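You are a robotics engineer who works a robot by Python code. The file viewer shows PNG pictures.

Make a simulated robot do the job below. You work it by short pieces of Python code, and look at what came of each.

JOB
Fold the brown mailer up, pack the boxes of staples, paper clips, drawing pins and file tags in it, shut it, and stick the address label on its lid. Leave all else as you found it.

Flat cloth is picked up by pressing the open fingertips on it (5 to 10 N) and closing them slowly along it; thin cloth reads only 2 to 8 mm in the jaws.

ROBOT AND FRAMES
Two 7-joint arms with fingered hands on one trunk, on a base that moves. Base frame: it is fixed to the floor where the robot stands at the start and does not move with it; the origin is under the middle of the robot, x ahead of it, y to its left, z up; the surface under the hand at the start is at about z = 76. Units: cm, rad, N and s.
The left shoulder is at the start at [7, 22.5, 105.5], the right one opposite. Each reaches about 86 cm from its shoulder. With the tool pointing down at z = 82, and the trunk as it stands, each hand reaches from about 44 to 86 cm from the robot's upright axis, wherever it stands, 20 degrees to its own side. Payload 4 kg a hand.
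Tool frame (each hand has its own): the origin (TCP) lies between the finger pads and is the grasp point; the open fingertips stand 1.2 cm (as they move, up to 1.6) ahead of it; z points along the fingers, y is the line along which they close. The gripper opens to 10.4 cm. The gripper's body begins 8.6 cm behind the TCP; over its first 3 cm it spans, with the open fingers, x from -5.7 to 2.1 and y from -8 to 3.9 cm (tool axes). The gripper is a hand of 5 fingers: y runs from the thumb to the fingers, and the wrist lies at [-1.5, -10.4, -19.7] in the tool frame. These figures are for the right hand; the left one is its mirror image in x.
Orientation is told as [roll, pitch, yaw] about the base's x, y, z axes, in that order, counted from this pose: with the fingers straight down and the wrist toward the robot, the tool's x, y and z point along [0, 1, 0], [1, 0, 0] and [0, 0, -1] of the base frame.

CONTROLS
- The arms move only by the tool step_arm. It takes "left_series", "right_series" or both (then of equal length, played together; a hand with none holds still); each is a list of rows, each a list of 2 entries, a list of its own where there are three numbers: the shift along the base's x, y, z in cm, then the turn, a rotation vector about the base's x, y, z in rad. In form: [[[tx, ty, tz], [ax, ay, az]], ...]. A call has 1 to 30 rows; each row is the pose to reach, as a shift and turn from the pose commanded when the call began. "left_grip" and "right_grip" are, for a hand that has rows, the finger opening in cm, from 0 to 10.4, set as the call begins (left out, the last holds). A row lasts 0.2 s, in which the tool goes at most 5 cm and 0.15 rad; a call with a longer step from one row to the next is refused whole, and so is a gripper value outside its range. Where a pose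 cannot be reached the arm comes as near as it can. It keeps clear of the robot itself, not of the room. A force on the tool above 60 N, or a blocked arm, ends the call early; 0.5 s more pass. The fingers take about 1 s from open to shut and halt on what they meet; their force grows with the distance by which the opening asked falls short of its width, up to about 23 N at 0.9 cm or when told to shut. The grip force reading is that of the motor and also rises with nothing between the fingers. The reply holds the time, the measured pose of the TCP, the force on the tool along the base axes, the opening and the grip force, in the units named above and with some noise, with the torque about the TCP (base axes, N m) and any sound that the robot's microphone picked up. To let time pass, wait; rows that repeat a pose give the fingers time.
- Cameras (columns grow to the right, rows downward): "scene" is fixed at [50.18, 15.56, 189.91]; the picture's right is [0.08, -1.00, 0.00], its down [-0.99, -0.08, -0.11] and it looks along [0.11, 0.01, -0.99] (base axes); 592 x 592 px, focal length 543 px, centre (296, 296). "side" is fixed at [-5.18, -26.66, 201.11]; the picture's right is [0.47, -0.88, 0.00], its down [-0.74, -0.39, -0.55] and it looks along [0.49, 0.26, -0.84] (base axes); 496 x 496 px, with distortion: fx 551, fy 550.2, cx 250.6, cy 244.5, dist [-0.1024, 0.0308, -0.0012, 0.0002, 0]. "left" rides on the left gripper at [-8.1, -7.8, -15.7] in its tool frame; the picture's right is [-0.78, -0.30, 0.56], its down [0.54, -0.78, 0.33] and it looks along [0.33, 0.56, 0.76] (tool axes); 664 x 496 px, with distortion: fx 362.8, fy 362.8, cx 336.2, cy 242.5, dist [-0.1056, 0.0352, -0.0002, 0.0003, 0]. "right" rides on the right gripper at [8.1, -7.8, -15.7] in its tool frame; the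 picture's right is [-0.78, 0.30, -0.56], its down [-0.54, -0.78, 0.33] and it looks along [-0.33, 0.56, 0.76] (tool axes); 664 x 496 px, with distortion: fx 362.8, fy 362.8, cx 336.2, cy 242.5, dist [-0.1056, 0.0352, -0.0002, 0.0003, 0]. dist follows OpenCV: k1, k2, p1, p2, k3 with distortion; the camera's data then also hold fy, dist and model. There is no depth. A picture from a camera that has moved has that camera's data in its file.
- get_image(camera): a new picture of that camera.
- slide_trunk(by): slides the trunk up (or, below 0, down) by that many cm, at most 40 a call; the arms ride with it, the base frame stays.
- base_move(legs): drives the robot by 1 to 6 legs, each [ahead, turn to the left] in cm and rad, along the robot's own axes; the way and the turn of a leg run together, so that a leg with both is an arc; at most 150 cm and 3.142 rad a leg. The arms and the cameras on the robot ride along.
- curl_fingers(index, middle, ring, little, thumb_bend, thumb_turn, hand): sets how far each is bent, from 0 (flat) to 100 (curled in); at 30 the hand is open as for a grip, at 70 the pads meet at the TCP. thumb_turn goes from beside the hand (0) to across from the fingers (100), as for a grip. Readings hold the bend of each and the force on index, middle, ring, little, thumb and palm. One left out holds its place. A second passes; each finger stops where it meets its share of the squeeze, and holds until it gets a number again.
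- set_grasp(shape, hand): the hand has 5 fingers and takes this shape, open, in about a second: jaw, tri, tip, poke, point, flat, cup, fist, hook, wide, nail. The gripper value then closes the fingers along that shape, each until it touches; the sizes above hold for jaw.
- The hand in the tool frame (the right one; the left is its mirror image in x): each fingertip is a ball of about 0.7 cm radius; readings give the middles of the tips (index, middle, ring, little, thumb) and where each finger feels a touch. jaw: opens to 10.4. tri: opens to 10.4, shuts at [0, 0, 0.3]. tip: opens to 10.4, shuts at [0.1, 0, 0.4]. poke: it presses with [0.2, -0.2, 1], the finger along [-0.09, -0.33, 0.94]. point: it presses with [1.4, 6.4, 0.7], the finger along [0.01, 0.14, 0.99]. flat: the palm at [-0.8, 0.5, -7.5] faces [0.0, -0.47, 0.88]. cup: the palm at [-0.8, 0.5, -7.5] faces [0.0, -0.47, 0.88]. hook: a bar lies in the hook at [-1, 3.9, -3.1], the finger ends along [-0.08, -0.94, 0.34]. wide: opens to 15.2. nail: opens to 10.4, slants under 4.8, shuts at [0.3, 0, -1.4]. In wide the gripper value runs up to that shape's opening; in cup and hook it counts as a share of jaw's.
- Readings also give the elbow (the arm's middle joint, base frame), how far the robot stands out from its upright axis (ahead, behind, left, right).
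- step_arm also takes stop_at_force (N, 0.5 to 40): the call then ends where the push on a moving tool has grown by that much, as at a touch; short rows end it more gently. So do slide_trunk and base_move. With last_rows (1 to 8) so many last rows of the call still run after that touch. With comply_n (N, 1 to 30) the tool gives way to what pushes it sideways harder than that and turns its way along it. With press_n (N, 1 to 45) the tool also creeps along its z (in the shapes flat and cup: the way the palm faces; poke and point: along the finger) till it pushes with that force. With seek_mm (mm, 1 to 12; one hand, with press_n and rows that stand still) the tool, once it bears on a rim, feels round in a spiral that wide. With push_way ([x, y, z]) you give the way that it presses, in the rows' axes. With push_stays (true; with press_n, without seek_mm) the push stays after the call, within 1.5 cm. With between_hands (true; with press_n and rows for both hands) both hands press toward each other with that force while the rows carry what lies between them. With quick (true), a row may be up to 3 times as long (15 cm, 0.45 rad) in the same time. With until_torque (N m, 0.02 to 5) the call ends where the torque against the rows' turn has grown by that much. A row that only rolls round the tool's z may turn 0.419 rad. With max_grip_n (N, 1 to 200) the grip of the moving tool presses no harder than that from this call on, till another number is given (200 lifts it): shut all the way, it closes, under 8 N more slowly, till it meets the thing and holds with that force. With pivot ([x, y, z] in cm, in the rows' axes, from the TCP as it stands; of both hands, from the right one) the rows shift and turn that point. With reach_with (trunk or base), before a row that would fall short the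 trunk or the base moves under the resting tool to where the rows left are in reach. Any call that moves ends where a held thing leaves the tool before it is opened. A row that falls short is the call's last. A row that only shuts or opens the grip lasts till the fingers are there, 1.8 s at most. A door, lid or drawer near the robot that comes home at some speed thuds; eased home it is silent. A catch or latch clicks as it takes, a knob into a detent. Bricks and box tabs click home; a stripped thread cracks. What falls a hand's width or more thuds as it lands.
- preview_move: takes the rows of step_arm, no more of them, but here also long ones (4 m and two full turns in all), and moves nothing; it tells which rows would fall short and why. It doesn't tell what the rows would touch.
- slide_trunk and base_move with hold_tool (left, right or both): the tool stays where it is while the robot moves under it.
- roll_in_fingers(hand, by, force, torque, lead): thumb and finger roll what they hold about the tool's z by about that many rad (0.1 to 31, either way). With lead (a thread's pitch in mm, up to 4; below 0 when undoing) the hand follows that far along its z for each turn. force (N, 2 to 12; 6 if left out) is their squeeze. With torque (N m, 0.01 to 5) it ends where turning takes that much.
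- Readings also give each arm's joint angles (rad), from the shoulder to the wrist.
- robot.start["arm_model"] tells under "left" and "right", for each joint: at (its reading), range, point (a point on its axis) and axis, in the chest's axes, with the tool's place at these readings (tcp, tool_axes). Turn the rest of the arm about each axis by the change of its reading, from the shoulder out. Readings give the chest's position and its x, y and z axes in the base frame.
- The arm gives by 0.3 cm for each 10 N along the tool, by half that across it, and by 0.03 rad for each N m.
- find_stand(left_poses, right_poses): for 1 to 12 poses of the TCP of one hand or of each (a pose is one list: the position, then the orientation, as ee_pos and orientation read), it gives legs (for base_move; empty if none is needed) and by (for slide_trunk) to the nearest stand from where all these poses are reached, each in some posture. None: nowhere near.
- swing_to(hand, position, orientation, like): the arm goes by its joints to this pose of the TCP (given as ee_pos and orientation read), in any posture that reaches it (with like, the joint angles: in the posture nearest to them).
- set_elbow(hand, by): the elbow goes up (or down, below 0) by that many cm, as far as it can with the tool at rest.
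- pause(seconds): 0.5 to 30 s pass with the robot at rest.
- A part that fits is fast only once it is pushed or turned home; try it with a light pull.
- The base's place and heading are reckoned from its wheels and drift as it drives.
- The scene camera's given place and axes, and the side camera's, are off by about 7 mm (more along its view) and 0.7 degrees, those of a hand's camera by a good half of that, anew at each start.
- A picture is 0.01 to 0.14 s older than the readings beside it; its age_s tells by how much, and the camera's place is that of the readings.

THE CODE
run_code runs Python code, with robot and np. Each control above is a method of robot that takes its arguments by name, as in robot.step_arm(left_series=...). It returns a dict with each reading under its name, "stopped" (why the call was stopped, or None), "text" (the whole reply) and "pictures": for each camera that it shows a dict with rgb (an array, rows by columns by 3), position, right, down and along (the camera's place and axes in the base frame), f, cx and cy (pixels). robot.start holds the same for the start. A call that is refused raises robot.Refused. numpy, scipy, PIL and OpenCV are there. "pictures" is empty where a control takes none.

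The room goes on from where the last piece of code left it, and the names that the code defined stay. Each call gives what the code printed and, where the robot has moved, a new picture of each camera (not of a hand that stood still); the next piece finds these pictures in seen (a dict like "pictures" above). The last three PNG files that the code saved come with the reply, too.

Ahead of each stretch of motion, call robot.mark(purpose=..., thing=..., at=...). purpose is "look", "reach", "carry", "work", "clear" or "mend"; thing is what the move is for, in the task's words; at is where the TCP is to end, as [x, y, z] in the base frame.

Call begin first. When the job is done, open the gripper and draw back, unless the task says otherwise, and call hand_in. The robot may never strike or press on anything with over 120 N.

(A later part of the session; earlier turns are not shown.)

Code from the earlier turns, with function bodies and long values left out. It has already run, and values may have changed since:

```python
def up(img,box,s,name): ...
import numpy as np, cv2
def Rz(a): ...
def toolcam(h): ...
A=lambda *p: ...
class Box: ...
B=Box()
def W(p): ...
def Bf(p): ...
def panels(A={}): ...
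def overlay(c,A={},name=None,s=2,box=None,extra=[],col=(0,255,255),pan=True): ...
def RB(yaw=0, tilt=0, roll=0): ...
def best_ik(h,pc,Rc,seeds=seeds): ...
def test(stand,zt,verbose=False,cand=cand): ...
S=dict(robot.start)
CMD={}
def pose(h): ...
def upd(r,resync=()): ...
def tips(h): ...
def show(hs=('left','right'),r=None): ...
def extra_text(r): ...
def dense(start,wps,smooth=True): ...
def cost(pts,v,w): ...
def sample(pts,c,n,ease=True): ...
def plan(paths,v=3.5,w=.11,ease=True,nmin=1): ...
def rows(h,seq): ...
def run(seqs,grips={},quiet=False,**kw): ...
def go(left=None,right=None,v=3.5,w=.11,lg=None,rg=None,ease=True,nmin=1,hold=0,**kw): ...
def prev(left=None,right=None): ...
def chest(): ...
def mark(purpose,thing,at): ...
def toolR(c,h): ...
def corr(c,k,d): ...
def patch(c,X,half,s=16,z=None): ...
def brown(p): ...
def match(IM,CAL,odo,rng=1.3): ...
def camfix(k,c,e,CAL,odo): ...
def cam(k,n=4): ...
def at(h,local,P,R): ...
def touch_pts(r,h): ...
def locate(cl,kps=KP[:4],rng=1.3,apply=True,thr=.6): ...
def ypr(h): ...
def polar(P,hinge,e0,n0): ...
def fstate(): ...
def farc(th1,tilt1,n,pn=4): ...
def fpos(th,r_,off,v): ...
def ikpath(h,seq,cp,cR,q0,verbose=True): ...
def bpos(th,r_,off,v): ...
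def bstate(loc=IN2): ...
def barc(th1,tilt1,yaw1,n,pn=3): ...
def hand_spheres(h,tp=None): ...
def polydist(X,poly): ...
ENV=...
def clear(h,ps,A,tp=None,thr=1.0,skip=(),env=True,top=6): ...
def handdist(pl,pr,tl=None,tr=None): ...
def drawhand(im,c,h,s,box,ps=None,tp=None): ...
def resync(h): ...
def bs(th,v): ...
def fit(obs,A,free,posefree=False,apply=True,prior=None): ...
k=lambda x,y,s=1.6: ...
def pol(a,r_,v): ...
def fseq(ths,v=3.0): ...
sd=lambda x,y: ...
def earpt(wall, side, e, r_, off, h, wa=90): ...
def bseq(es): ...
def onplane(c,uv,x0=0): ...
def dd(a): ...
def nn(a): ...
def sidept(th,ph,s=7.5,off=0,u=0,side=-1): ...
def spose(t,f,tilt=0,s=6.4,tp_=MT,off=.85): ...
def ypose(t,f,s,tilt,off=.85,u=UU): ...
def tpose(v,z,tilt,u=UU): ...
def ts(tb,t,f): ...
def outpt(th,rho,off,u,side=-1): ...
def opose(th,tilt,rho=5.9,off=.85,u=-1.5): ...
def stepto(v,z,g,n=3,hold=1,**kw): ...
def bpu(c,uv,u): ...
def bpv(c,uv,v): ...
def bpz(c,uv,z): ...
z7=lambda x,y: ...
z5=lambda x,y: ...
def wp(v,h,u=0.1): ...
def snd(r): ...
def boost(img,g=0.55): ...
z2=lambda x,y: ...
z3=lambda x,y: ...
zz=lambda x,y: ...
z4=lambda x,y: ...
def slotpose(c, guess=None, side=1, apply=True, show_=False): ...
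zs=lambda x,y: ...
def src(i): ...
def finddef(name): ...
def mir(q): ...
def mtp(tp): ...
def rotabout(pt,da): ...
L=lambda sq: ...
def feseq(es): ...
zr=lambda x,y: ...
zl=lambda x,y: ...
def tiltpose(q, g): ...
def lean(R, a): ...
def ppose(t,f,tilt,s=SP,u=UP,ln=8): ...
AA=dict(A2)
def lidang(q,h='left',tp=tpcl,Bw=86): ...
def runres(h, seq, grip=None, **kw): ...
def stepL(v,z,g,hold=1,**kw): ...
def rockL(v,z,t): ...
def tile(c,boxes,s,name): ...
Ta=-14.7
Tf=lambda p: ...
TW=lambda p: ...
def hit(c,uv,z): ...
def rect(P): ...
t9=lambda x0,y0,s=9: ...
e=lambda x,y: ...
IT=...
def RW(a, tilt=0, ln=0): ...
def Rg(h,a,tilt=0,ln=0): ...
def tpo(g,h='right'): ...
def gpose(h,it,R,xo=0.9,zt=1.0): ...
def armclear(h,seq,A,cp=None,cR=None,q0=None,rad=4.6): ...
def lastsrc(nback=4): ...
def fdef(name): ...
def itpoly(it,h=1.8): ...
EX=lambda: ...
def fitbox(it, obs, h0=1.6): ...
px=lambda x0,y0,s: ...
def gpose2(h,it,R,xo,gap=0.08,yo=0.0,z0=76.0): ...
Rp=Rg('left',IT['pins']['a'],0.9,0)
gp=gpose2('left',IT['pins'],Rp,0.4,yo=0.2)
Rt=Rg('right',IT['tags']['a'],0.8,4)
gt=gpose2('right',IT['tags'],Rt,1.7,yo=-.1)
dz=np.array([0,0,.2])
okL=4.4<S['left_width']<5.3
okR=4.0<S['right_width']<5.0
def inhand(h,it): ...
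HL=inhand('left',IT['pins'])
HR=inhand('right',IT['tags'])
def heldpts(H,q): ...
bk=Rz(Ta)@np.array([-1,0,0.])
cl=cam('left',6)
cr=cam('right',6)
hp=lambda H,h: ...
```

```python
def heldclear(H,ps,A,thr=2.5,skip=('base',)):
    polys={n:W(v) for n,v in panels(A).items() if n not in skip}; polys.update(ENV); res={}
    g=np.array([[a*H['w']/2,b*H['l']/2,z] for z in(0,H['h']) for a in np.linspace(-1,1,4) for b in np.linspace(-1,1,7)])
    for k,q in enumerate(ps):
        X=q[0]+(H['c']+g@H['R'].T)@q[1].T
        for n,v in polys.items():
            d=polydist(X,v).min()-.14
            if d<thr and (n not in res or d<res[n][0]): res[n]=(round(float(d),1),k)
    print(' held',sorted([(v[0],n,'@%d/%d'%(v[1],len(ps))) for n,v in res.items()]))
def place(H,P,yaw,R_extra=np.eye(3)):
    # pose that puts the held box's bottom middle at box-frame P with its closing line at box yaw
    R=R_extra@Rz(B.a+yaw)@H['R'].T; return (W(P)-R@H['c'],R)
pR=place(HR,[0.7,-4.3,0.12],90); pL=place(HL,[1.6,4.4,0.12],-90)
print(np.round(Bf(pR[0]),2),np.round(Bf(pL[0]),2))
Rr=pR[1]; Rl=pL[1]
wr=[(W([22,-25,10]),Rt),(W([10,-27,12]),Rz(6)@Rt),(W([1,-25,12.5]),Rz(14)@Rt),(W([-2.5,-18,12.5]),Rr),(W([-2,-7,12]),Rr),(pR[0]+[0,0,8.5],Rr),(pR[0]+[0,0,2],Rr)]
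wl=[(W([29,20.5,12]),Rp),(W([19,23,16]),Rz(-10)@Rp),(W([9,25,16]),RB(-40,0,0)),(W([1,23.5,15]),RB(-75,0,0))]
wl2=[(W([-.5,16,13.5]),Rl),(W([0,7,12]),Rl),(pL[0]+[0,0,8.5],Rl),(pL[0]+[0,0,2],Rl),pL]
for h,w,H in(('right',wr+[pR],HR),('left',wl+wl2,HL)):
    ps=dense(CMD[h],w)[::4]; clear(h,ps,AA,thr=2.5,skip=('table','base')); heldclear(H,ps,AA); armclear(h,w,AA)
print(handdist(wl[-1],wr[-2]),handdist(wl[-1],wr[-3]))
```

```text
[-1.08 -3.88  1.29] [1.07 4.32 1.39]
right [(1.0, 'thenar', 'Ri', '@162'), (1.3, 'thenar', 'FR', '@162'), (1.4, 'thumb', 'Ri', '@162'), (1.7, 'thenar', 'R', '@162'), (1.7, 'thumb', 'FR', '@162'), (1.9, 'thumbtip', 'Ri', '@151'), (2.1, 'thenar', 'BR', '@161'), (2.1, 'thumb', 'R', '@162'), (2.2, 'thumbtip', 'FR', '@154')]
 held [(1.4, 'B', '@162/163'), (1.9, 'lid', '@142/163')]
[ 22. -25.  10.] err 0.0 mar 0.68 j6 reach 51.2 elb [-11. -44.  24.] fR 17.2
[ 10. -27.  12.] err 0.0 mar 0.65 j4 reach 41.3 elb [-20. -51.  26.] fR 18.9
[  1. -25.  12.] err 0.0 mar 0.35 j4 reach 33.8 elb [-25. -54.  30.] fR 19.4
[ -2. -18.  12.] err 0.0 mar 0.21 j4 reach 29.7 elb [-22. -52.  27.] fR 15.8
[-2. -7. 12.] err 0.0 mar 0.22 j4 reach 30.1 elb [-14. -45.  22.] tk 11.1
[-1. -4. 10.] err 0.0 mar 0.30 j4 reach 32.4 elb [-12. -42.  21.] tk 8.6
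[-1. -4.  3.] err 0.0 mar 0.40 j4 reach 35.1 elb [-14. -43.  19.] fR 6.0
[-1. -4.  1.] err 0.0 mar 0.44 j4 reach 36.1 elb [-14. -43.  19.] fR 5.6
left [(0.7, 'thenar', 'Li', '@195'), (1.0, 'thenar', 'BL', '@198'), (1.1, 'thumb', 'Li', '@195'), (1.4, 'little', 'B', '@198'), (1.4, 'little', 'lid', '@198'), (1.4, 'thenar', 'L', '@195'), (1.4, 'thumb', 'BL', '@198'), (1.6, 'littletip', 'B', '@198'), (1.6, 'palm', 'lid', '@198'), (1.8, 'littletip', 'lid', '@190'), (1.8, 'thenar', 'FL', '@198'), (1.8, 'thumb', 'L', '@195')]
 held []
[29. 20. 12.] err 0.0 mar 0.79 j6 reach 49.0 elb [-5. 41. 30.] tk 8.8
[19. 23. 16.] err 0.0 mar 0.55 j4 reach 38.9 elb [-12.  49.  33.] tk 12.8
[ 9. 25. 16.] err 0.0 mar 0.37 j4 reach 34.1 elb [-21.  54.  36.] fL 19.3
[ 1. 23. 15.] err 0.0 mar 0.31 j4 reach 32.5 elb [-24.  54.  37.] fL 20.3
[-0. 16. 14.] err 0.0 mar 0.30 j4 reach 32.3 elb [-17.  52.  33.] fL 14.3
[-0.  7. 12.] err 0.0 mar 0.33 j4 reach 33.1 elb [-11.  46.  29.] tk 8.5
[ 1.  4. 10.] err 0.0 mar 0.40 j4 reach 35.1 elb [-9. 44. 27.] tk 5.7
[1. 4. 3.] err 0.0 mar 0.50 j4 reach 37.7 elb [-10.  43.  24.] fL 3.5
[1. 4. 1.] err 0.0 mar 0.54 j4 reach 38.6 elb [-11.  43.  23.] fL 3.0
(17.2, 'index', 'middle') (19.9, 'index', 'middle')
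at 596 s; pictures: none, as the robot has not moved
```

```python
pR=place(HR,[0.6,-3.9,0.1],90); pL=place(HL,[1.0,3.7,0.1],-90)
wr=[(W([22,-25,10]),Rt),(W([10,-27,12]),Rz(6)@Rt),(W([1,-25,12.5]),Rz(14)@Rt),(W([-2.5,-18,12.5]),Rr),(W([-2,-7,12]),Rr),(pR[0]+[0,0,9],Rr)]
mark('carry','box of file tags',pR[0])
r=go(left=wl,right=wr,v=3.6); show()
cr=cam('right',6); overlay(cr,AA,'a.png',1.6,extra=[heldpts(HR,pR)[[0,1,2,3,0]]]+hp(HR,'right'))
```

```text
> ['left_touch: [[-0.57, 2.39, 0.4], [1.09, 2.41, 0.39], [2.78, 2.32, 0.11], -, [0.02, -2.61, 0.33]]', 'right_touch: [[0.61, 1.79, 0.35], [-1.15, 1.79, 0.42], [-2.74, 1.83, 0.39], -, [-0.12, -2.7, 0.31]]', "left joints allow a turn about the tool's z of: [2.967, -0.873]", "right joints allow a turn about the tool's z of: [1.92, -3.316]"]
left box [ 1.05 23.46 14.87] rpy [ -0.1  -0.2 -74.6] err [ 0.05 -0.04 -0.13] F(box) [-0.   0.5 -1.1] w 4.29 ff [7.4, 4.0, 1.6, 0.0, 13.1, 0.0] q [ 0.97  1.41 -1.13  2.2   1.78 -0.96 -0.65]
right box [-1.3  -3.59 10.46] rpy [-4.2 -0.6 90.5] err [-0.12 -0.12  0.19] F(box) [ 0.4 -0.6 -0.6] w 3.66 ff [7.9, 4.2, 1.3, 0.0, 13.3, 0.1] q [ 0.57  0.57 -0.83  2.22  1.11 -1.41 -0.4 ]
t 600.2 stopped: None
at 600 s; pictures: scene, right, left, side, a.png
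```

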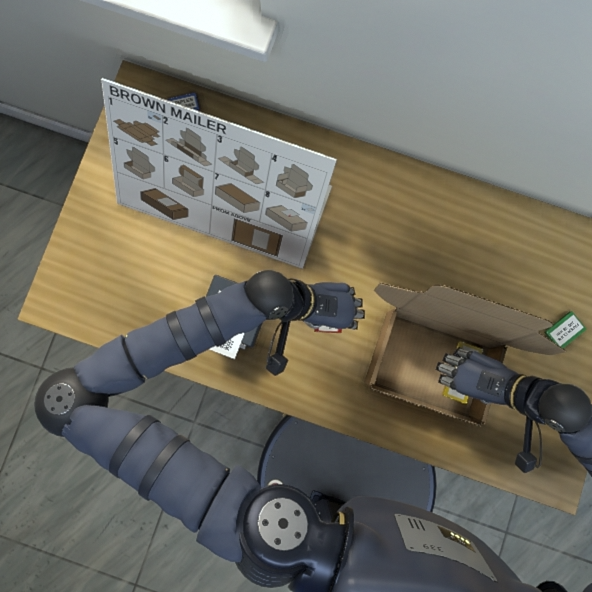

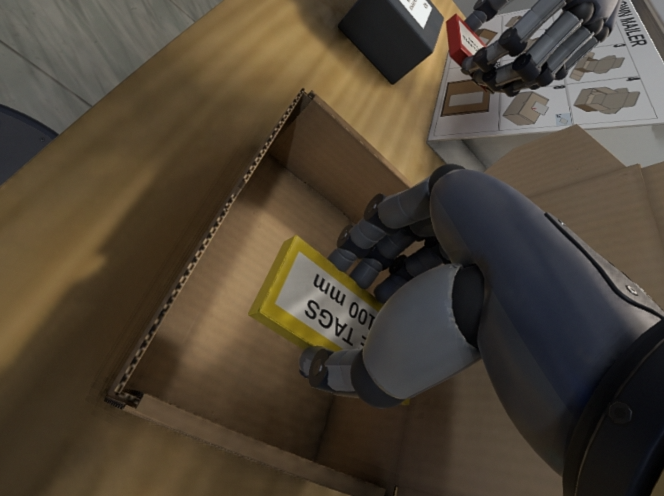

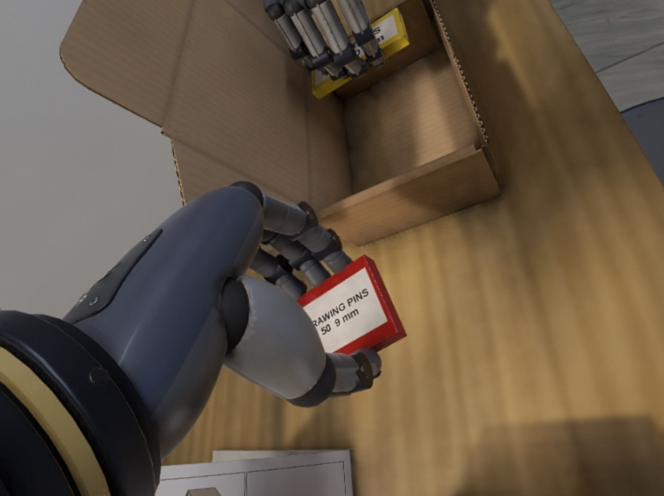

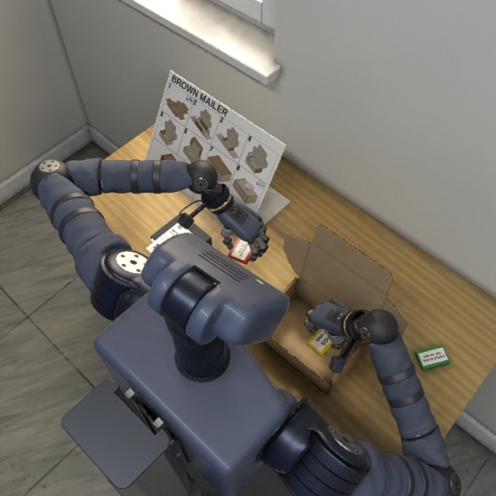

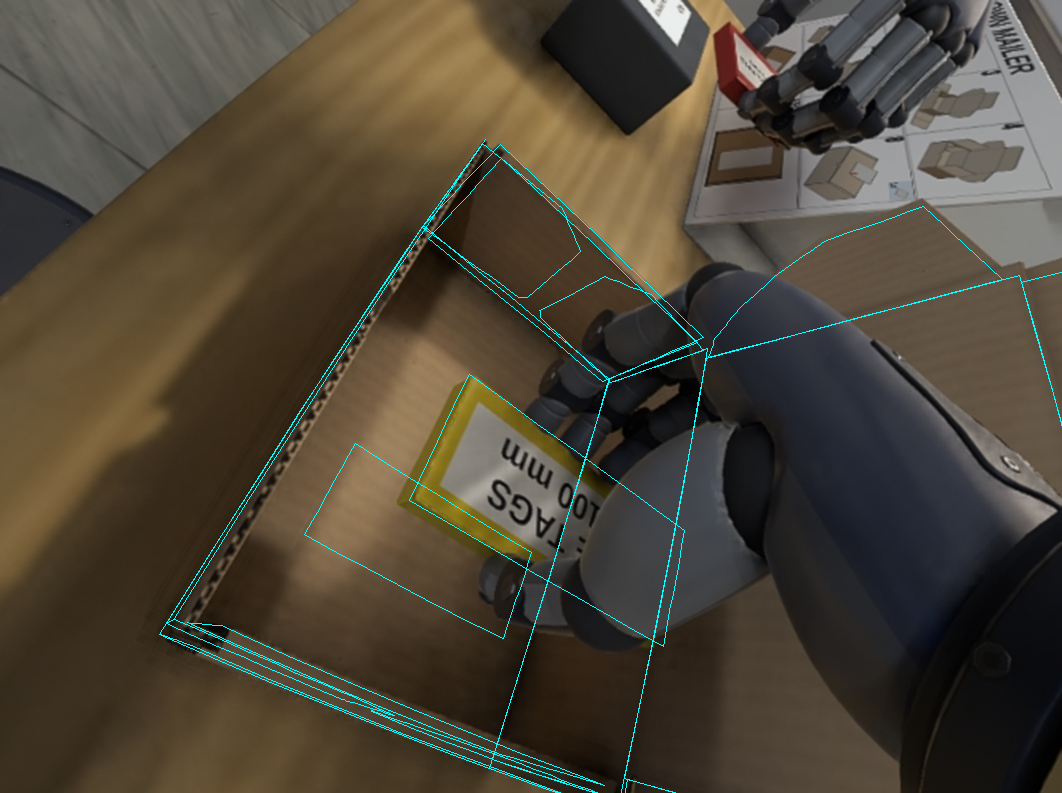

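```python
go(right=[(pR[0]+[0,0,1.6],Rr)],v=2.6)
r=go(right=[(pR[0]+[0,0,-.45],Rr)],v=.45,ease=False,stop_at_force=2.0); show(('right',)); print(np.round(Bf(heldpts(HR,pose('right')))[:4],2))
if r['stopped']: resync('right')
mark('clear','box of file tags',CMD['right'][0]+[0,0,10])
r=run({'right':[(CMD['right'][0]+[0,0,.1],Rr)]*3},{'right':5.7}); show(('right',)); print(S['right_fingertips'])
cr=cam('right',6); overlay(cr,AA,'a.png',1.6,extra=[heldpts(HR,pR)[[4,5,6,7,4]]])
```

```text
> ['left_touch: [[-0.59, 2.34, 0.41], [1.07, 2.38, 0.44], [2.68, 2.38, 0.1], -, [-0.05, -2.63, 0.36]]', 'right_touch: [[0.66, 1.84, 0.49], [-1.08, 1.83, 0.43], [-2.78, 1.78, 0.49], -, [-0.05, -2.7, 0.25]]', "right joints allow a turn about the tool's z of: [2.094, -3.491]"]
  > ['left_touch: [[-0.63, 2.32, 0.28], [1.13, 2.43, 0.32], [2.79, 2.25, 0.16], -, [0.06, -2.61, 0.31]]', 'right_touch: [[0.53, 1.84, 0.36], [-1.06, 1.72, 0.43], [-2.7, 1.73, 0.37], -, [-0.02, -2.66, 0.23]]', "right joints allow a turn about the tool's z of: [2.094, -3.665]", "stopped in row 5 (right hand): the force on the tool changed by as much as was asked; the commanded pose now lies on the row's line, as far along as the tool got"]
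right box [-1.26 -3.35  1.41] rpy [-4.3 -0.6 90.5] err [0. 0. 0.] F(box) [-0.1 -0.3  0.5] w 3.66 ff [8.0, 4.2, 2.7, 0.0, 14.0, 0.0] q [ 0.42  0.58 -0.91  2.08  0.99 -1.21 -0.57]
t 602.9 stopped: stopped in row 5 (right hand): the force on the tool changed by as much as was asked; the commanded pose now lies on the row's line, as far along as the tool got
[[ 6.01 -6.07  0.29]
 [ 5.99 -1.43  0.27]
 [-4.96 -1.47  0.21]
 [-4.94 -6.1   0.23]]
  > ['left_mean force: [-0.16, 0.26, -0.26]', 'left_touch: [[-0.65, 2.46, 0.3], [1.07, 2.33, 0.41], [2.7, 2.38, 0.08], -, [-0.06, -2.68, 0.33]]', 'right_mean force: [-0.25, 0.16, 0.16]', "right joints allow a turn about the tool's z of: [2.094, -3.491]"]
right box [-1.24 -3.41  1.44] rpy [-3.6 -0.9 90.5] err [ 0.02 -0.07 -0.07] F(box) [ 0.  -0.5  0.5] w 5.59 ff [0.0, 0.0, 0.1, 0.1, 0.0, 0.1] q [ 0.42  0.59 -0.91  2.07  1.   -1.21 -0.57]
t 603.9 stopped: None
[[0.6, 3.41, 0.38], [-1.11, 3.4, 0.39], [-2.78, 3.4, -0.05], [-4.22, 3.44, -1.25], [-0.01, -3.98, 0.33]]
at 604 s; pictures: scene, right, side, a.png
```

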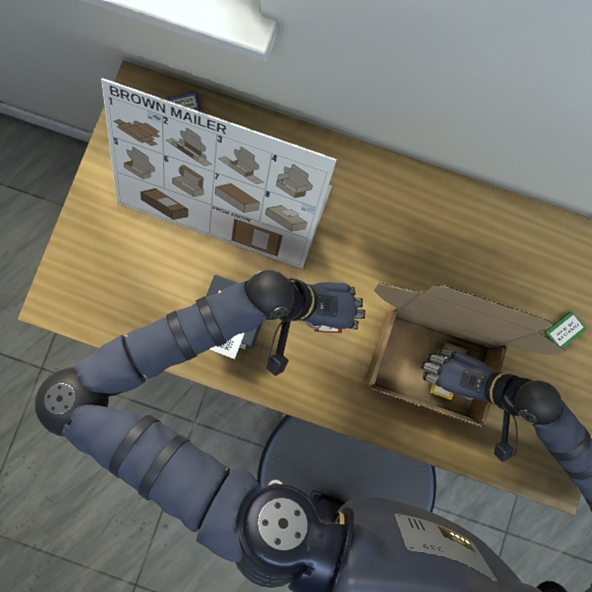

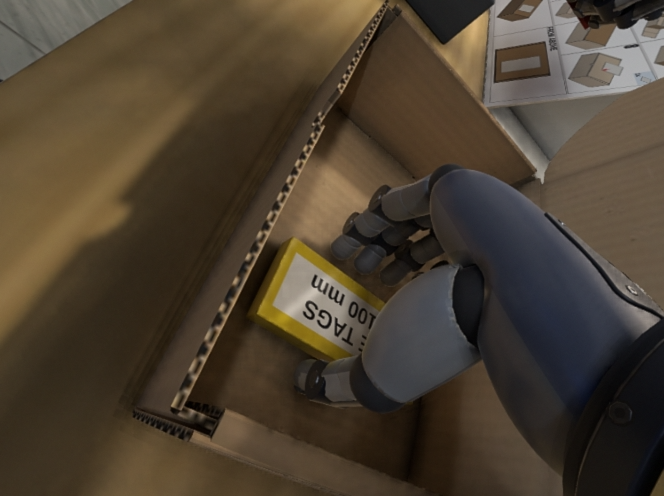

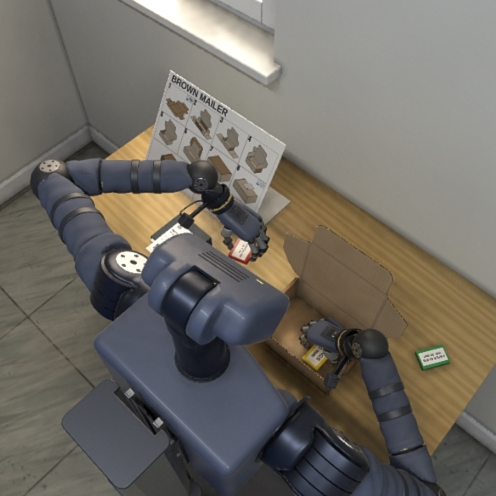

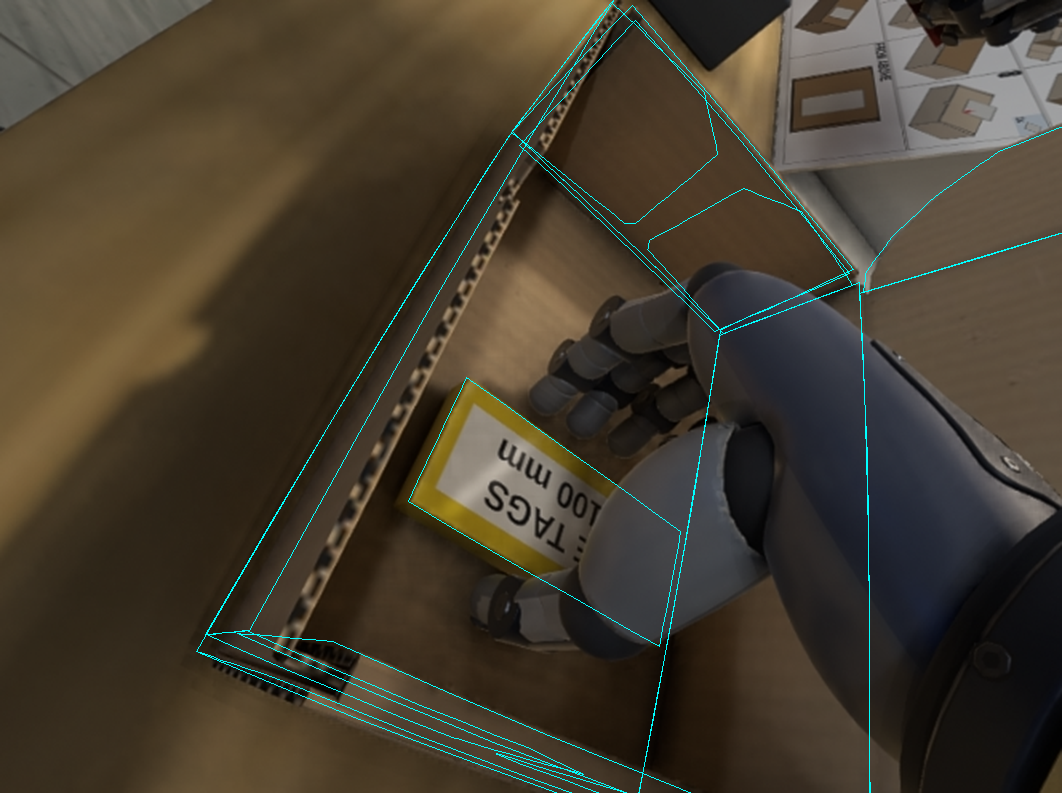

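```python
Rc=Rg('right',IT['clips']['a'],0.8,1); gc=gpose2('right',IT['clips'],Rc,0.7,yo=-.1,gap=.12)
r1=(CMD['right'][0]+[0,0,9.5],Rr)
wr=[(W([-1.5,-8,12]),Rr),(W([-1.5,-19,12.5]),Rr),(W([4,-27,11]),RB(72,0,0)),(W([12,-27,8]),Rc),(gc[0]+[0,0,4],Rc)]
wl2=[(W([-.5,16,13.5]),Rl),(W([0,7,12]),Rl),(pL[0]+[0,0,9],Rl)]
ps=dense(CMD['right'],[r1]+wr+[gc])[::4]; clear('right',ps,AA,tp=tpo(6.4),thr=2.5,skip=('table','base'))
s=plan({'left':wl2,'right':wr},3.6,.11) if False else None
mark('clear','box of file tags',r1[0])
go(right=[r1],v=2.8)
s=plan({'left':wl2,'right':wr},3.6,.11); print(min(handdist(a,b)[0] for a,b in zip(s['left'],s['right'])))
mark('carry','box of drawing pins',pL[0])
r=run(s,{'right':6.6}); show()
cr=cam('right',6); cl=cam('left',6); overlay(cl,AA,'a.png',1.6,extra=[heldpts(HL,pL)[[0,1,2,3,0]]]); overlay(cr,AA,'b.png',4,(200,190,440,430),extra=[itpoly(IT['clips'],1.1)],pan=False)
```

```text
right [(1.5, 'thenar', 'Ri', '@3'), (1.8, 'thenar', 'FR', '@1'), (1.9, 'thumb', 'Ri', '@3'), (2.0, 'little', 'fR', '@75'), (2.0, 'littletip', 'fR', '@75'), (2.1, 'thumbtip', 'Ri', '@0'), (2.2, 'thenar', 'R', '@3'), (2.2, 'thumb', 'FR', '@1'), (2.3, 'ring', 'fR', '@80'), (2.4, 'thumbtip', 'FR', '@0')]
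  > ['left_touch: [[-0.53, 2.37, 0.42], [1.08, 2.43, 0.43], [2.68, 2.26, 0.12], -, [0.01, -2.62, 0.2]]', "right joints allow a turn about the tool's z of: [1.92, -3.316]"]
16.7
  > ['left_touch: [[-0.63, 2.44, 0.38], [1.03, 2.36, 0.38], [2.64, 2.39, 0.13], -, [-0.11, -2.54, 0.33]]', "left joints allow a turn about the tool's z of: [3.142, -1.571]", "right joints allow a turn about the tool's z of: [2.094, -2.618]"]
left box [ 0.74  3.5  10.24] rpy [ -0.4  -1.  -89.4] err [ 0.27 -0.12 -0.13] F(box) [-0.4 -0.1  0. ] w 4.3 ff [7.4, 3.8, 1.8, 0.0, 13.0, 0.0] q [ 1.01  0.76 -1.29  2.12  1.37 -1.04 -0.32]
right box [ 16.11 -24.2    5.02] rpy [-0.7 -0.9 57. ] err [-0.    0.01  0.09] F(box) [0.  0.3 0.7] w 6.6 ff [0.0, 0.0, 0.0, 0.1, 0.0, 0.0] q [ 0.52  0.82 -0.56  1.68  1.28 -1.15 -0.58]
t 608.1 stopped: None
at 608 s; pictures: scene, right, left, side, a.png, b.png
```

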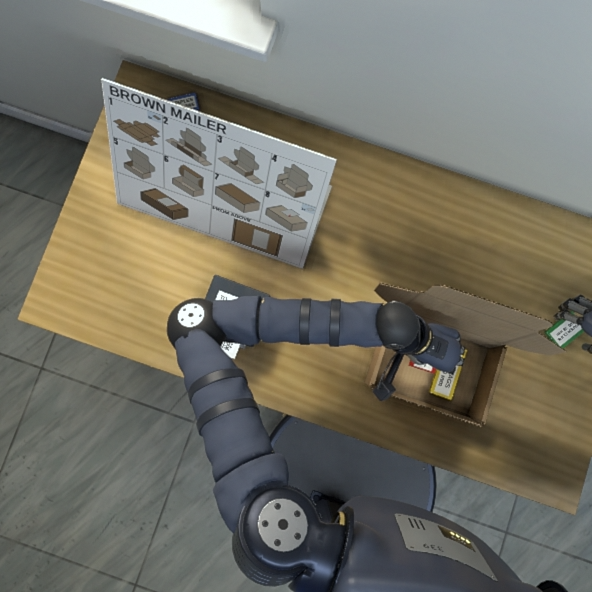

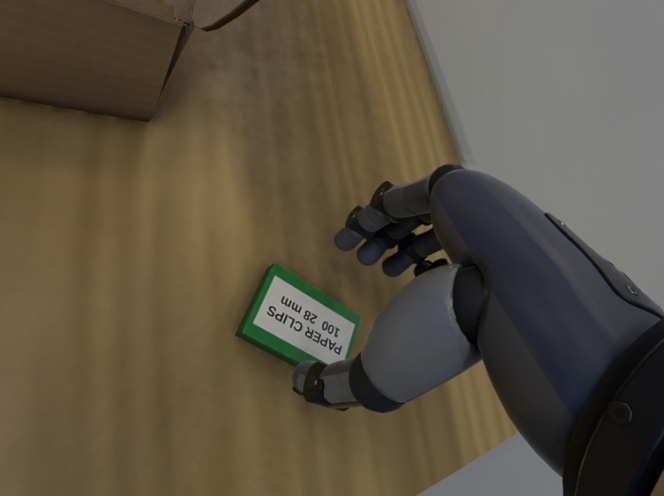

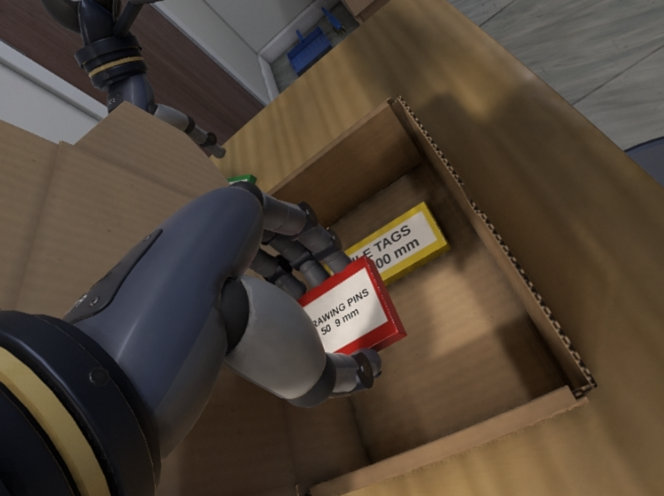

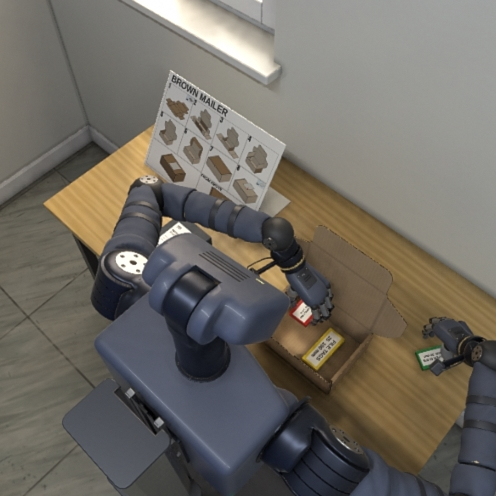

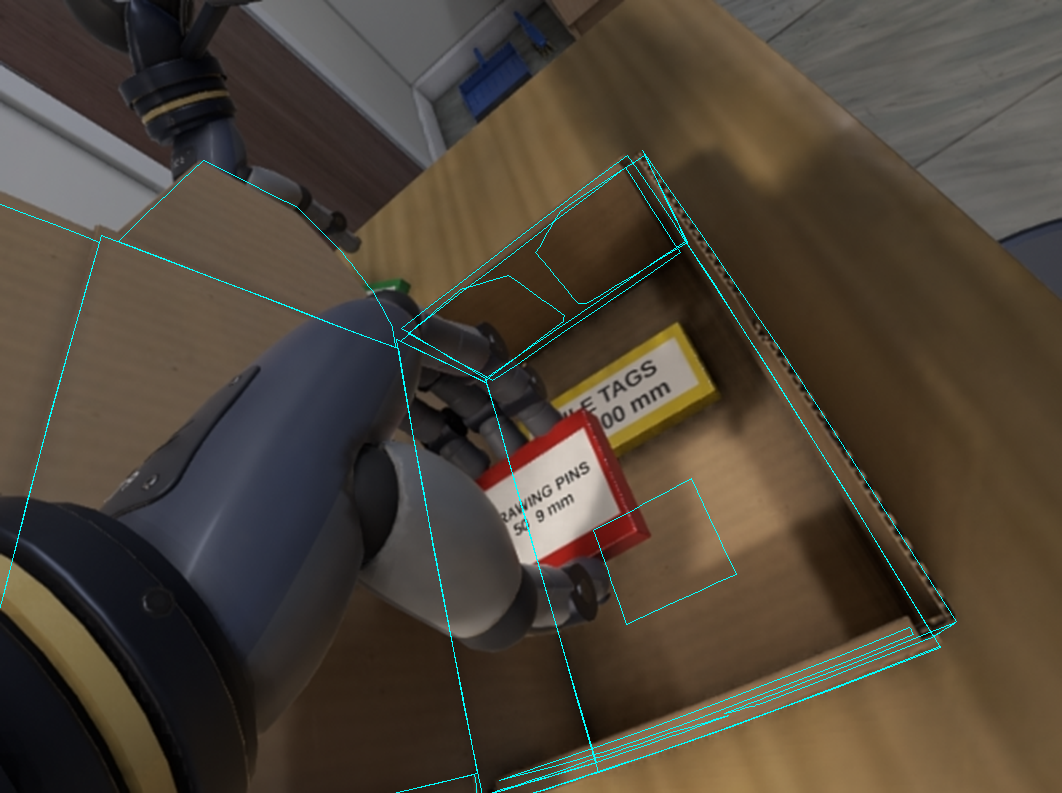

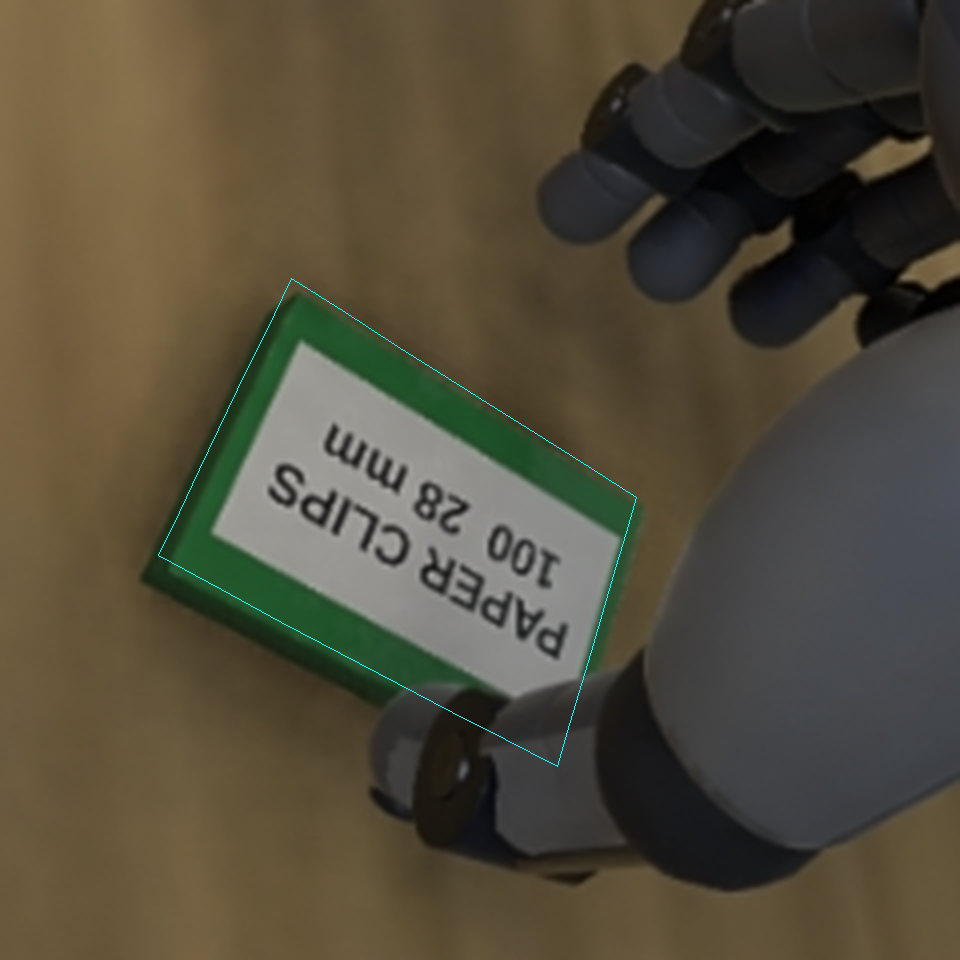

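```python
IT['clips']['c']=IT['clips']['c']+Rc@np.array([-.15,-.2,0])*[1,1,0]
gc=gpose2('right',IT['clips'],Rc,0.7,yo=-.1,gap=.1)
pL=place(HL,[1.0,3.9,0.28],-90)
mark('carry','box of drawing pins',pL[0])
go(left=[(pL[0]+[0,0,1.2],Rl)],right=[(gc[0]+[0,0,1.2],Rc)],v=2.6)
r=go(left=[pL],right=[(gc[0]+[0,0,-.05],Rc)],v=.45,ease=False,stop_at_force=2.5); show(); print(np.round(Bf(heldpts(HL,pose('left')))[:4],2),np.round(tips('right')[:,2]-76,2))
cr=cam('right',6); cl=cam('left',6); overlay(cl,AA,'a.png',1.6,pan=False); overlay(cr,AA,'b.png',4,(200,190,440,430),extra=[itpoly(IT['clips'],1.1)],pan=False)
```

```text
> ['left_touch: [[-0.58, 2.39, 0.36], [1.05, 2.41, 0.34], [2.73, 2.33, 0.13], -, [-0.03, -2.61, 0.27]]', "left joints allow a turn about the tool's z of: [3.142, -1.92]", "right joints allow a turn about the tool's z of: [2.618, -2.618]"]
  > ['left_touch: [[-0.62, 2.41, 0.35], [1.09, 2.37, 0.41], [2.63, 2.35, 0.09], -, [0.04, -2.58, 0.36]]', 'right_touch: [-, -, -, -, [0.42, -4.55, 1.14]]', "left joints allow a turn about the tool's z of: [3.142, -2.269]", "right joints allow a turn about the tool's z of: [2.793, -2.618]", "stopped in row 3 (right hand): the force on the tool changed by as much as was asked; the commanded pose now lies on the row's line, as far along as the tool got"]
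left box [0.56 3.72 1.78] rpy [ -0.3  -1.1 -89.4] err [0. 0. 0.] F(box) [ 0.5 -0.9 -1.1] w 4.3 ff [7.6, 3.9, 1.5, 0.0, 12.9, 0.0] q [ 0.86  0.74 -1.36  1.99  1.26 -0.9  -0.45]
right box [ 16.09 -24.46   0.94] rpy [-0.8 -0.8 56.9] err [0. 0. 0.] F(box) [-0.3  0.2  0.4] w 6.61 ff [0.0, 0.0, 0.1, 0.1, 0.6, 0.1] q [ 0.48  0.79 -0.58  1.61  1.27 -1.08 -0.66]
t 611.2 stopped: stopped in row 3 (right hand): the force on the tool changed by as much as was asked; the commanded pose now lies on the row's line, as far along as the tool got
[[-1.84  6.27  0.51]
 [-1.8   1.3   0.51]
 [ 4.02  1.34  0.5 ]
 [ 3.99  6.31  0.5 ]] [0.92 0.89 1.31 2.53 0.88]
at 611 s; pictures: scene, right, left, side, a.png, b.png
```

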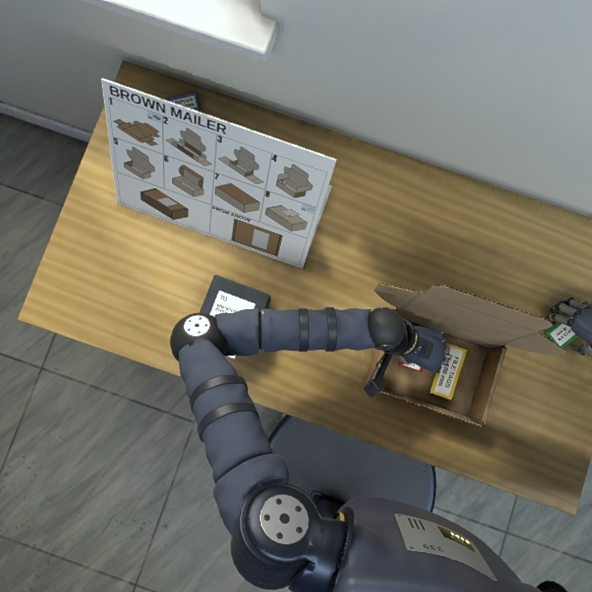

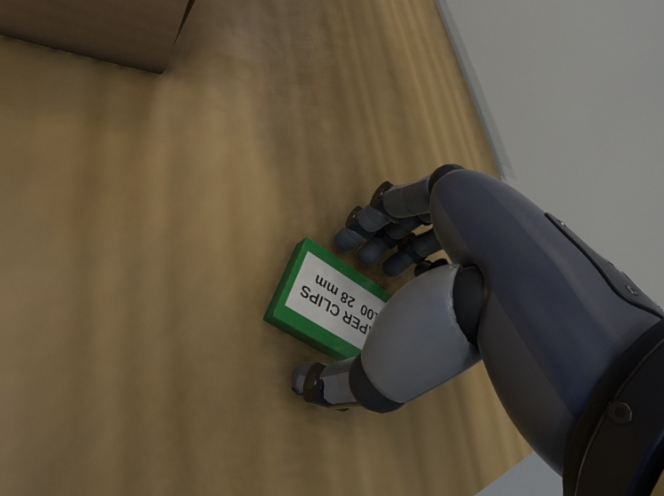

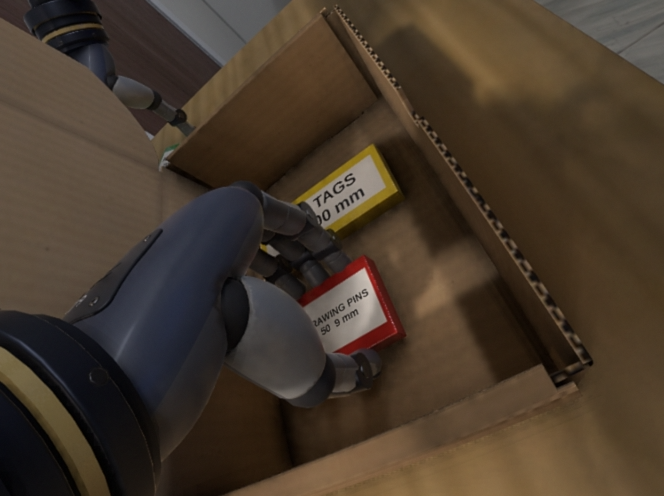

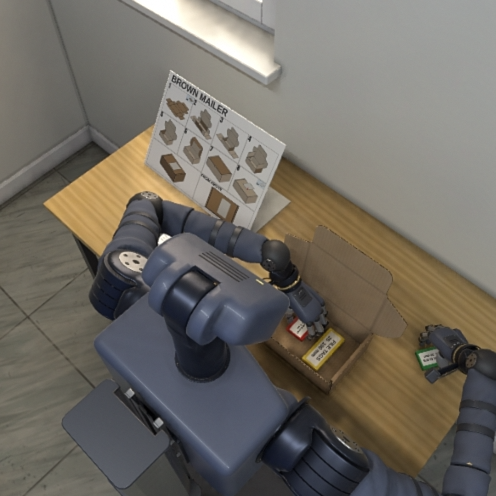

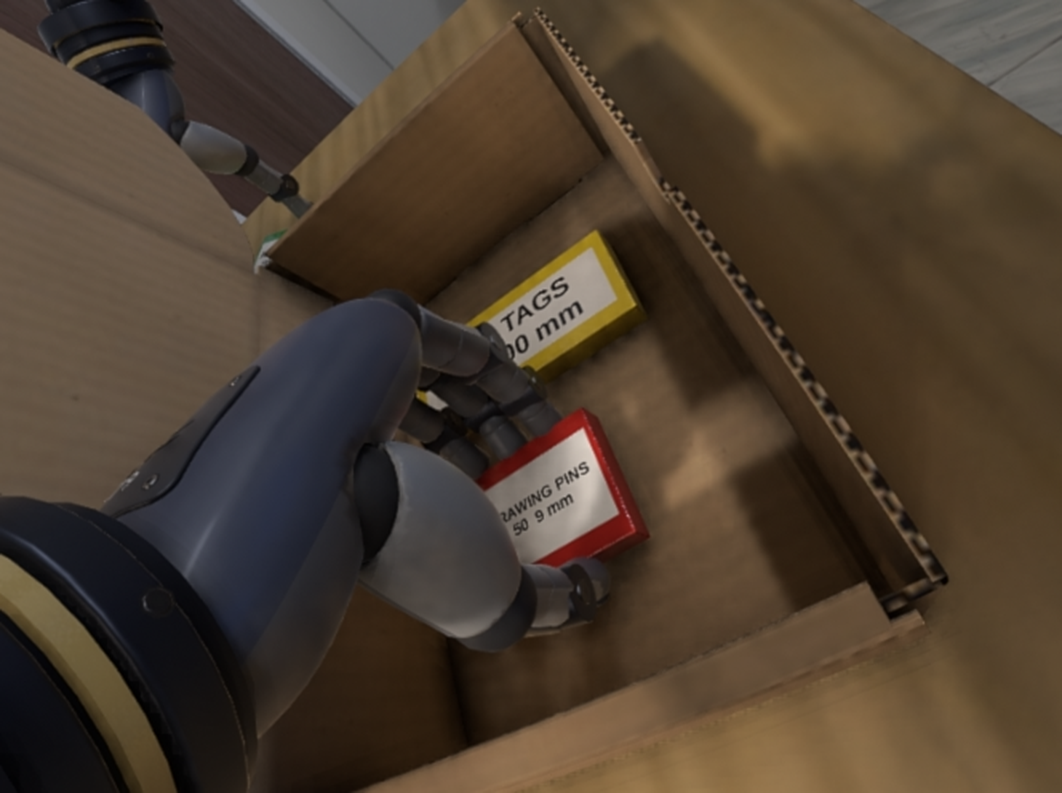

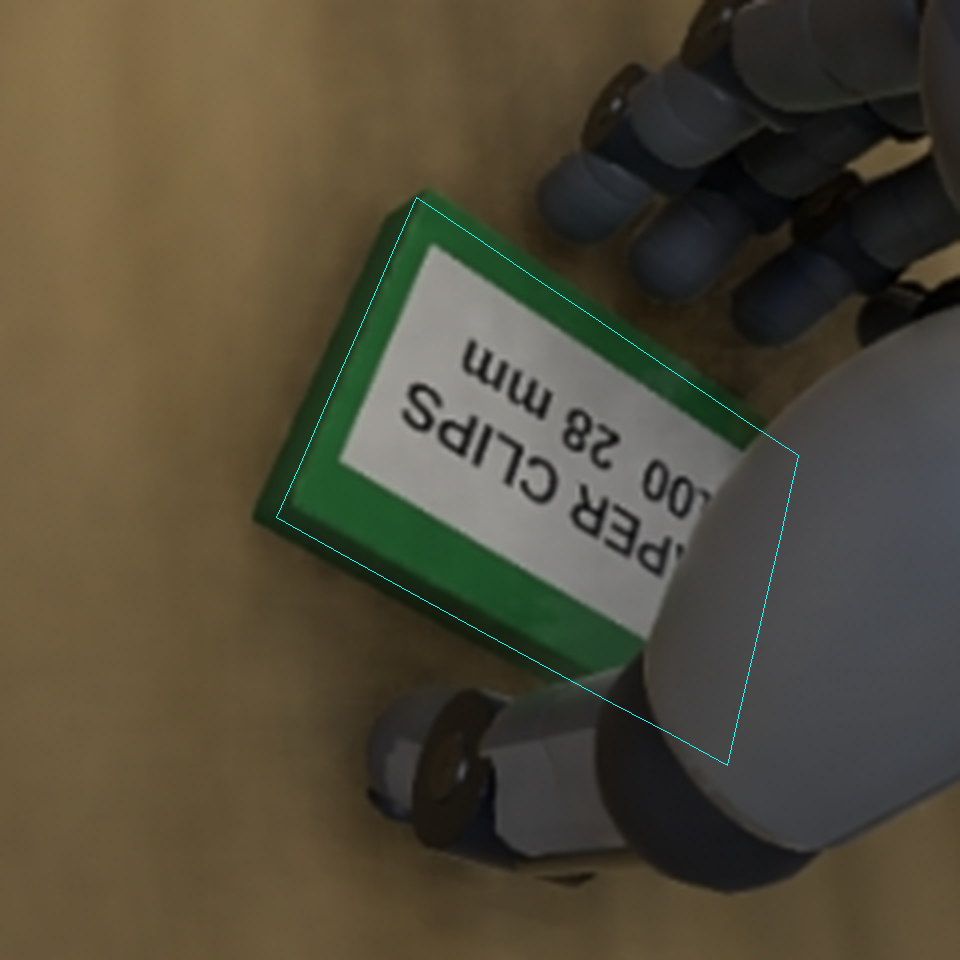

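```python
Rl_=CMD['left'][1]; l1=(CMD['left'][0]+[0,0,-.33],Rl_); rc=(CMD['right'][0]+[0,0,-.03],Rc)
r=run({'left':[(CMD['left'][0]+[0,0,-.2],Rl_),l1,l1,l1],'right':[rc]*4},{'right':0}); show(); print(S['right_touch'])
assert 3.6<S['right_width']<5.2 and S['right_finger forces'][4]>8
HR=inhand('right',IT['clips']); HR['c'][1]=(S['right_fingertips'][1][1]+S['right_fingertips'][4][1])/2
mark('clear','box of drawing pins',l1[0]+[0,0,10])
r=run({'left':[(l1[0]+[0,0,.05],Rl_)]*3,'right':[(rc[0]+[0,0,z],Rc) for z in(.4,1.2,2.4)]},{'left':6.0}); show()
cr=cam('right',6); cl=cam('left',6); overlay(cl,AA,'a.png',1.6,pan=False); overlay(cr,AA,'b.png',4,(200,190,440,430),extra=hp(HR,'right'),pan=False)
```

```text
> ['left_mean force: [-0.16, 0.44, -0.02]', 'left_touch: [[-0.56, 2.38, 0.46], [1.13, 2.39, 0.38], [2.72, 2.36, 0.09], -, [0.02, -2.67, 0.26]]', 'right_mean force: [-0.2, -0.22, 1.29]', 'right_touch: [[0.6, 2.07, 0.44], [-1.11, 2.06, 0.5], [-2.83, 1.86, 0.05], -, [0.13, -3.04, 0.47]]', "left joints allow a turn about the tool's z of: [3.142, -2.269]", "right joints allow a turn about the tool's z of: [2.793, -2.618]"]
left box [0.63 3.69 1.45] rpy [ -0.3  -1.1 -89.4] err [ 0.06 -0.04  0.  ] F(box) [-0.6 -0.1 -0.4] w 4.3 ff [7.5, 4.0, 1.5, 0.0, 13.0, 0.0] q [ 0.86  0.74 -1.36  1.99  1.26 -0.9  -0.45]
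right box [ 15.98 -24.5    0.93] rpy [-0.8 -0.9 56.9] err [-0.11 -0.04  0.02] F(box) [1.  0.7 1.2] w 4.32 ff [0.8, 0.9, 0.7, 0.0, 2.7, 0.0] q [ 0.48  0.79 -0.58  1.61  1.27 -1.08 -0.66]
t 612.5 stopped: None
[[0.6, 2.07, 0.44], [-1.11, 2.06, 0.5], [-2.83, 1.86, 0.05], None, [0.13, -3.04, 0.47]]
Traceback (most recent call last):
  File "code204", line 4, in <module>
    assert 3.6<S['right_width']<5.2 and S['right_finger forces'][4]>8
           ^^^^^^^^^^^^^^^^^^^^^^^^^^^^^^^^^^^^^^^^^^^^^^^^^^^^^^^^^^
AssertionError
at 612 s; pictures: scene, right, side
```

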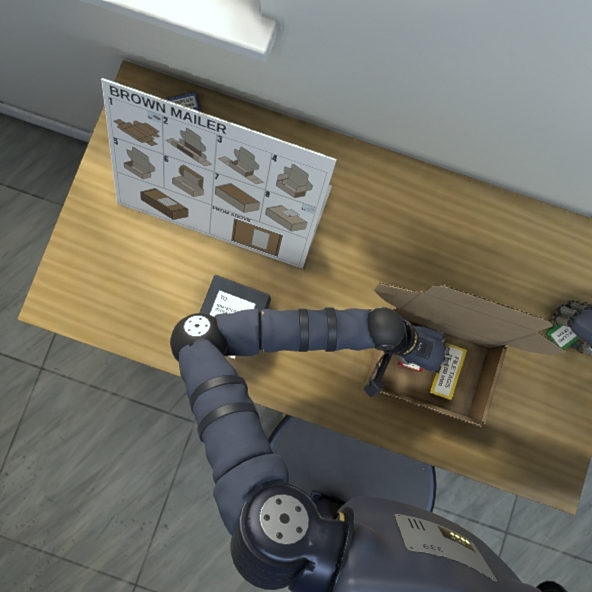

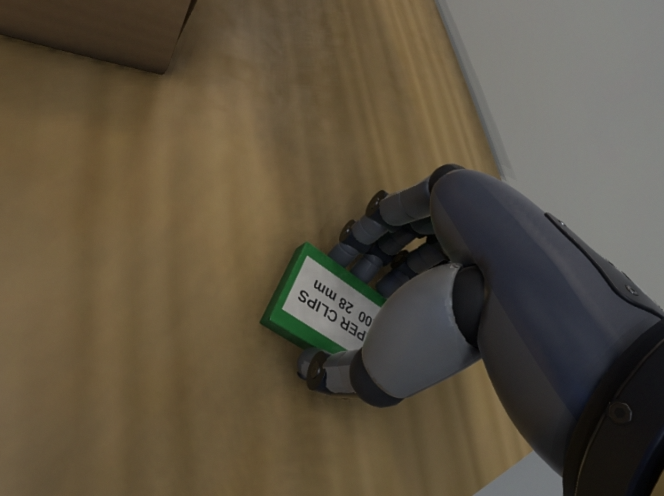

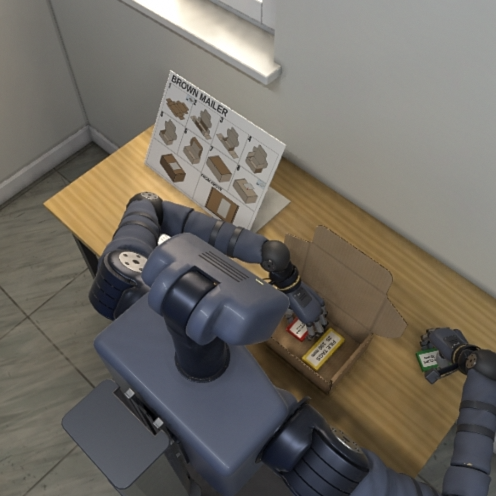

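```python
mark('clear','box of drawing pins',l1[0]+[0,0,10])
r=run({'left':[(l1[0]+[0,0,-.03],Rl_)]*3},{'left':6.0}); show()
assert 3.6<S['right_width']<5.2 and S['right_finger forces'][4]>8
HR=inhand('right',IT['clips']); HR['c'][1]=(S['right_fingertips'][1][1]+S['right_fingertips'][4][1])/2
pC=place(HR,[0.9,-4.0,1.05+.2],90); Rr=pC[1]
wl=[(l1[0]+[0,0,4],Rl_),(l1[0]+[0,0,10],Rl_),(W([-1.5,9,13]),Rl_),(W([-2,15,13.5]),Rl_)]
wr=[(rc[0]+[0,0,2],Rc),(W([14,-26.5,6]),Rc),(W([9,-28,10]),RB(64,0,0)),(W([1,-26,12.5]),RB(78,0,0)),(W([-2.5,-19,12.5]),Rr)]
wr2=[(W([-1.5,-8,12]),Rr),(pC[0]+[0,0,8],Rr),(pC[0]+[0,0,1.2],Rr)]
ps=dense(CMD['right'],wr+wr2+[pC])[::4]; clear('right',ps,AA,thr=2.5,skip=('table','base')); heldclear(HR,ps,AA)
clear('left',dense(CMD['left'],wl)[::4],AA,thr=2.0,skip=('table','base')); armclear('left',wl,AA); print(handdist(wl[-1],wr2[0]),handdist(wl[-1],wr2[1]))
```

```text
> ['left_mean force: [-0.02, 0.31, 0.49]', 'right_mean force: [-0.07, -0.93, 0.64]', 'right_touch: [[0.63, 2.24, 0.41], [-1.06, 2.11, 0.46], [-2.8, 1.97, 0.13], -, [-0.01, -2.82, 0.4]]', "left joints allow a turn about the tool's z of: [3.142, -2.269]"]
left box [0.48 3.54 1.32] rpy [ -0.3  -1.1 -89.4] err [-0.09 -0.18 -0.1 ] F(box) [-0.  -1.1 -0.4] w 5.98 ff [0.0, 0.0, 0.0, 0.1, 0.0, 0.0] q [ 0.85  0.74 -1.36  1.99  1.26 -0.9  -0.45]
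right box [ 15.97 -24.52   0.9 ] rpy [-0.8 -0.9 56.9] err [-0.12 -0.05 -0.01] F(box) [-0.8 -0.3  0.5] w 4.18 ff [6.8, 4.3, 1.8, 0.0, 14.3, 0.1] q [ 0.48  0.79 -0.58  1.61  1.27 -1.08 -0.66]
t 614.0 stopped: None
right [(1.3, 'thenar', 'Ri', '@133'), (1.7, 'thumb', 'Ri', '@133'), (1.9, 'thenar', 'BR', '@134'), (1.9, 'thenar', 'FR', '@134'), (2.0, 'thenar', 'R', '@133'), (2.2, 'thumbtip', 'Ri', '@125'), (2.3, 'thumb', 'BR', '@134'), (2.3, 'thumb', 'FR', '@134'), (2.4, 'thumb', 'R', '@133')]
 held []
left [(1.1, 'thenar', 'Li', '@0'), (1.5, 'thenar', 'BL', '@0'), (1.5, 'thumb', 'Li', '@0'), (1.8, 'thenar', 'FL', '@0'), (1.8, 'thenar', 'L', '@0'), (1.9, 'little', 'B', '@0'), (1.9, 'little', 'lid', '@0'), (1.9, 'thumb', 'BL', '@0'), (1.9, 'thumbtip', 'Li', '@12')]
[1. 4. 5.] err 0.0 mar 0.45 j4 reach 36.3 elb [-10.  43.  25.] fL 4.8
[ 1.  4. 11.] err 0.0 mar 0.37 j4 reach 34.2 elb [-8. 44. 27.] tk 6.3
[-1.  9. 13.] err 0.0 mar 0.25 j4 reach 31.0 elb [-13.  48.  30.] tk 11.2
[-2. 15. 14.] err 0.0 mar 0.24 j4 reach 30.6 elb [-18.  52.  32.] fL 14.6
(11.4, 'middle', 'middle') (7.7, 'middle', 'middle')
at 614 s; pictures: scene, left, side
```

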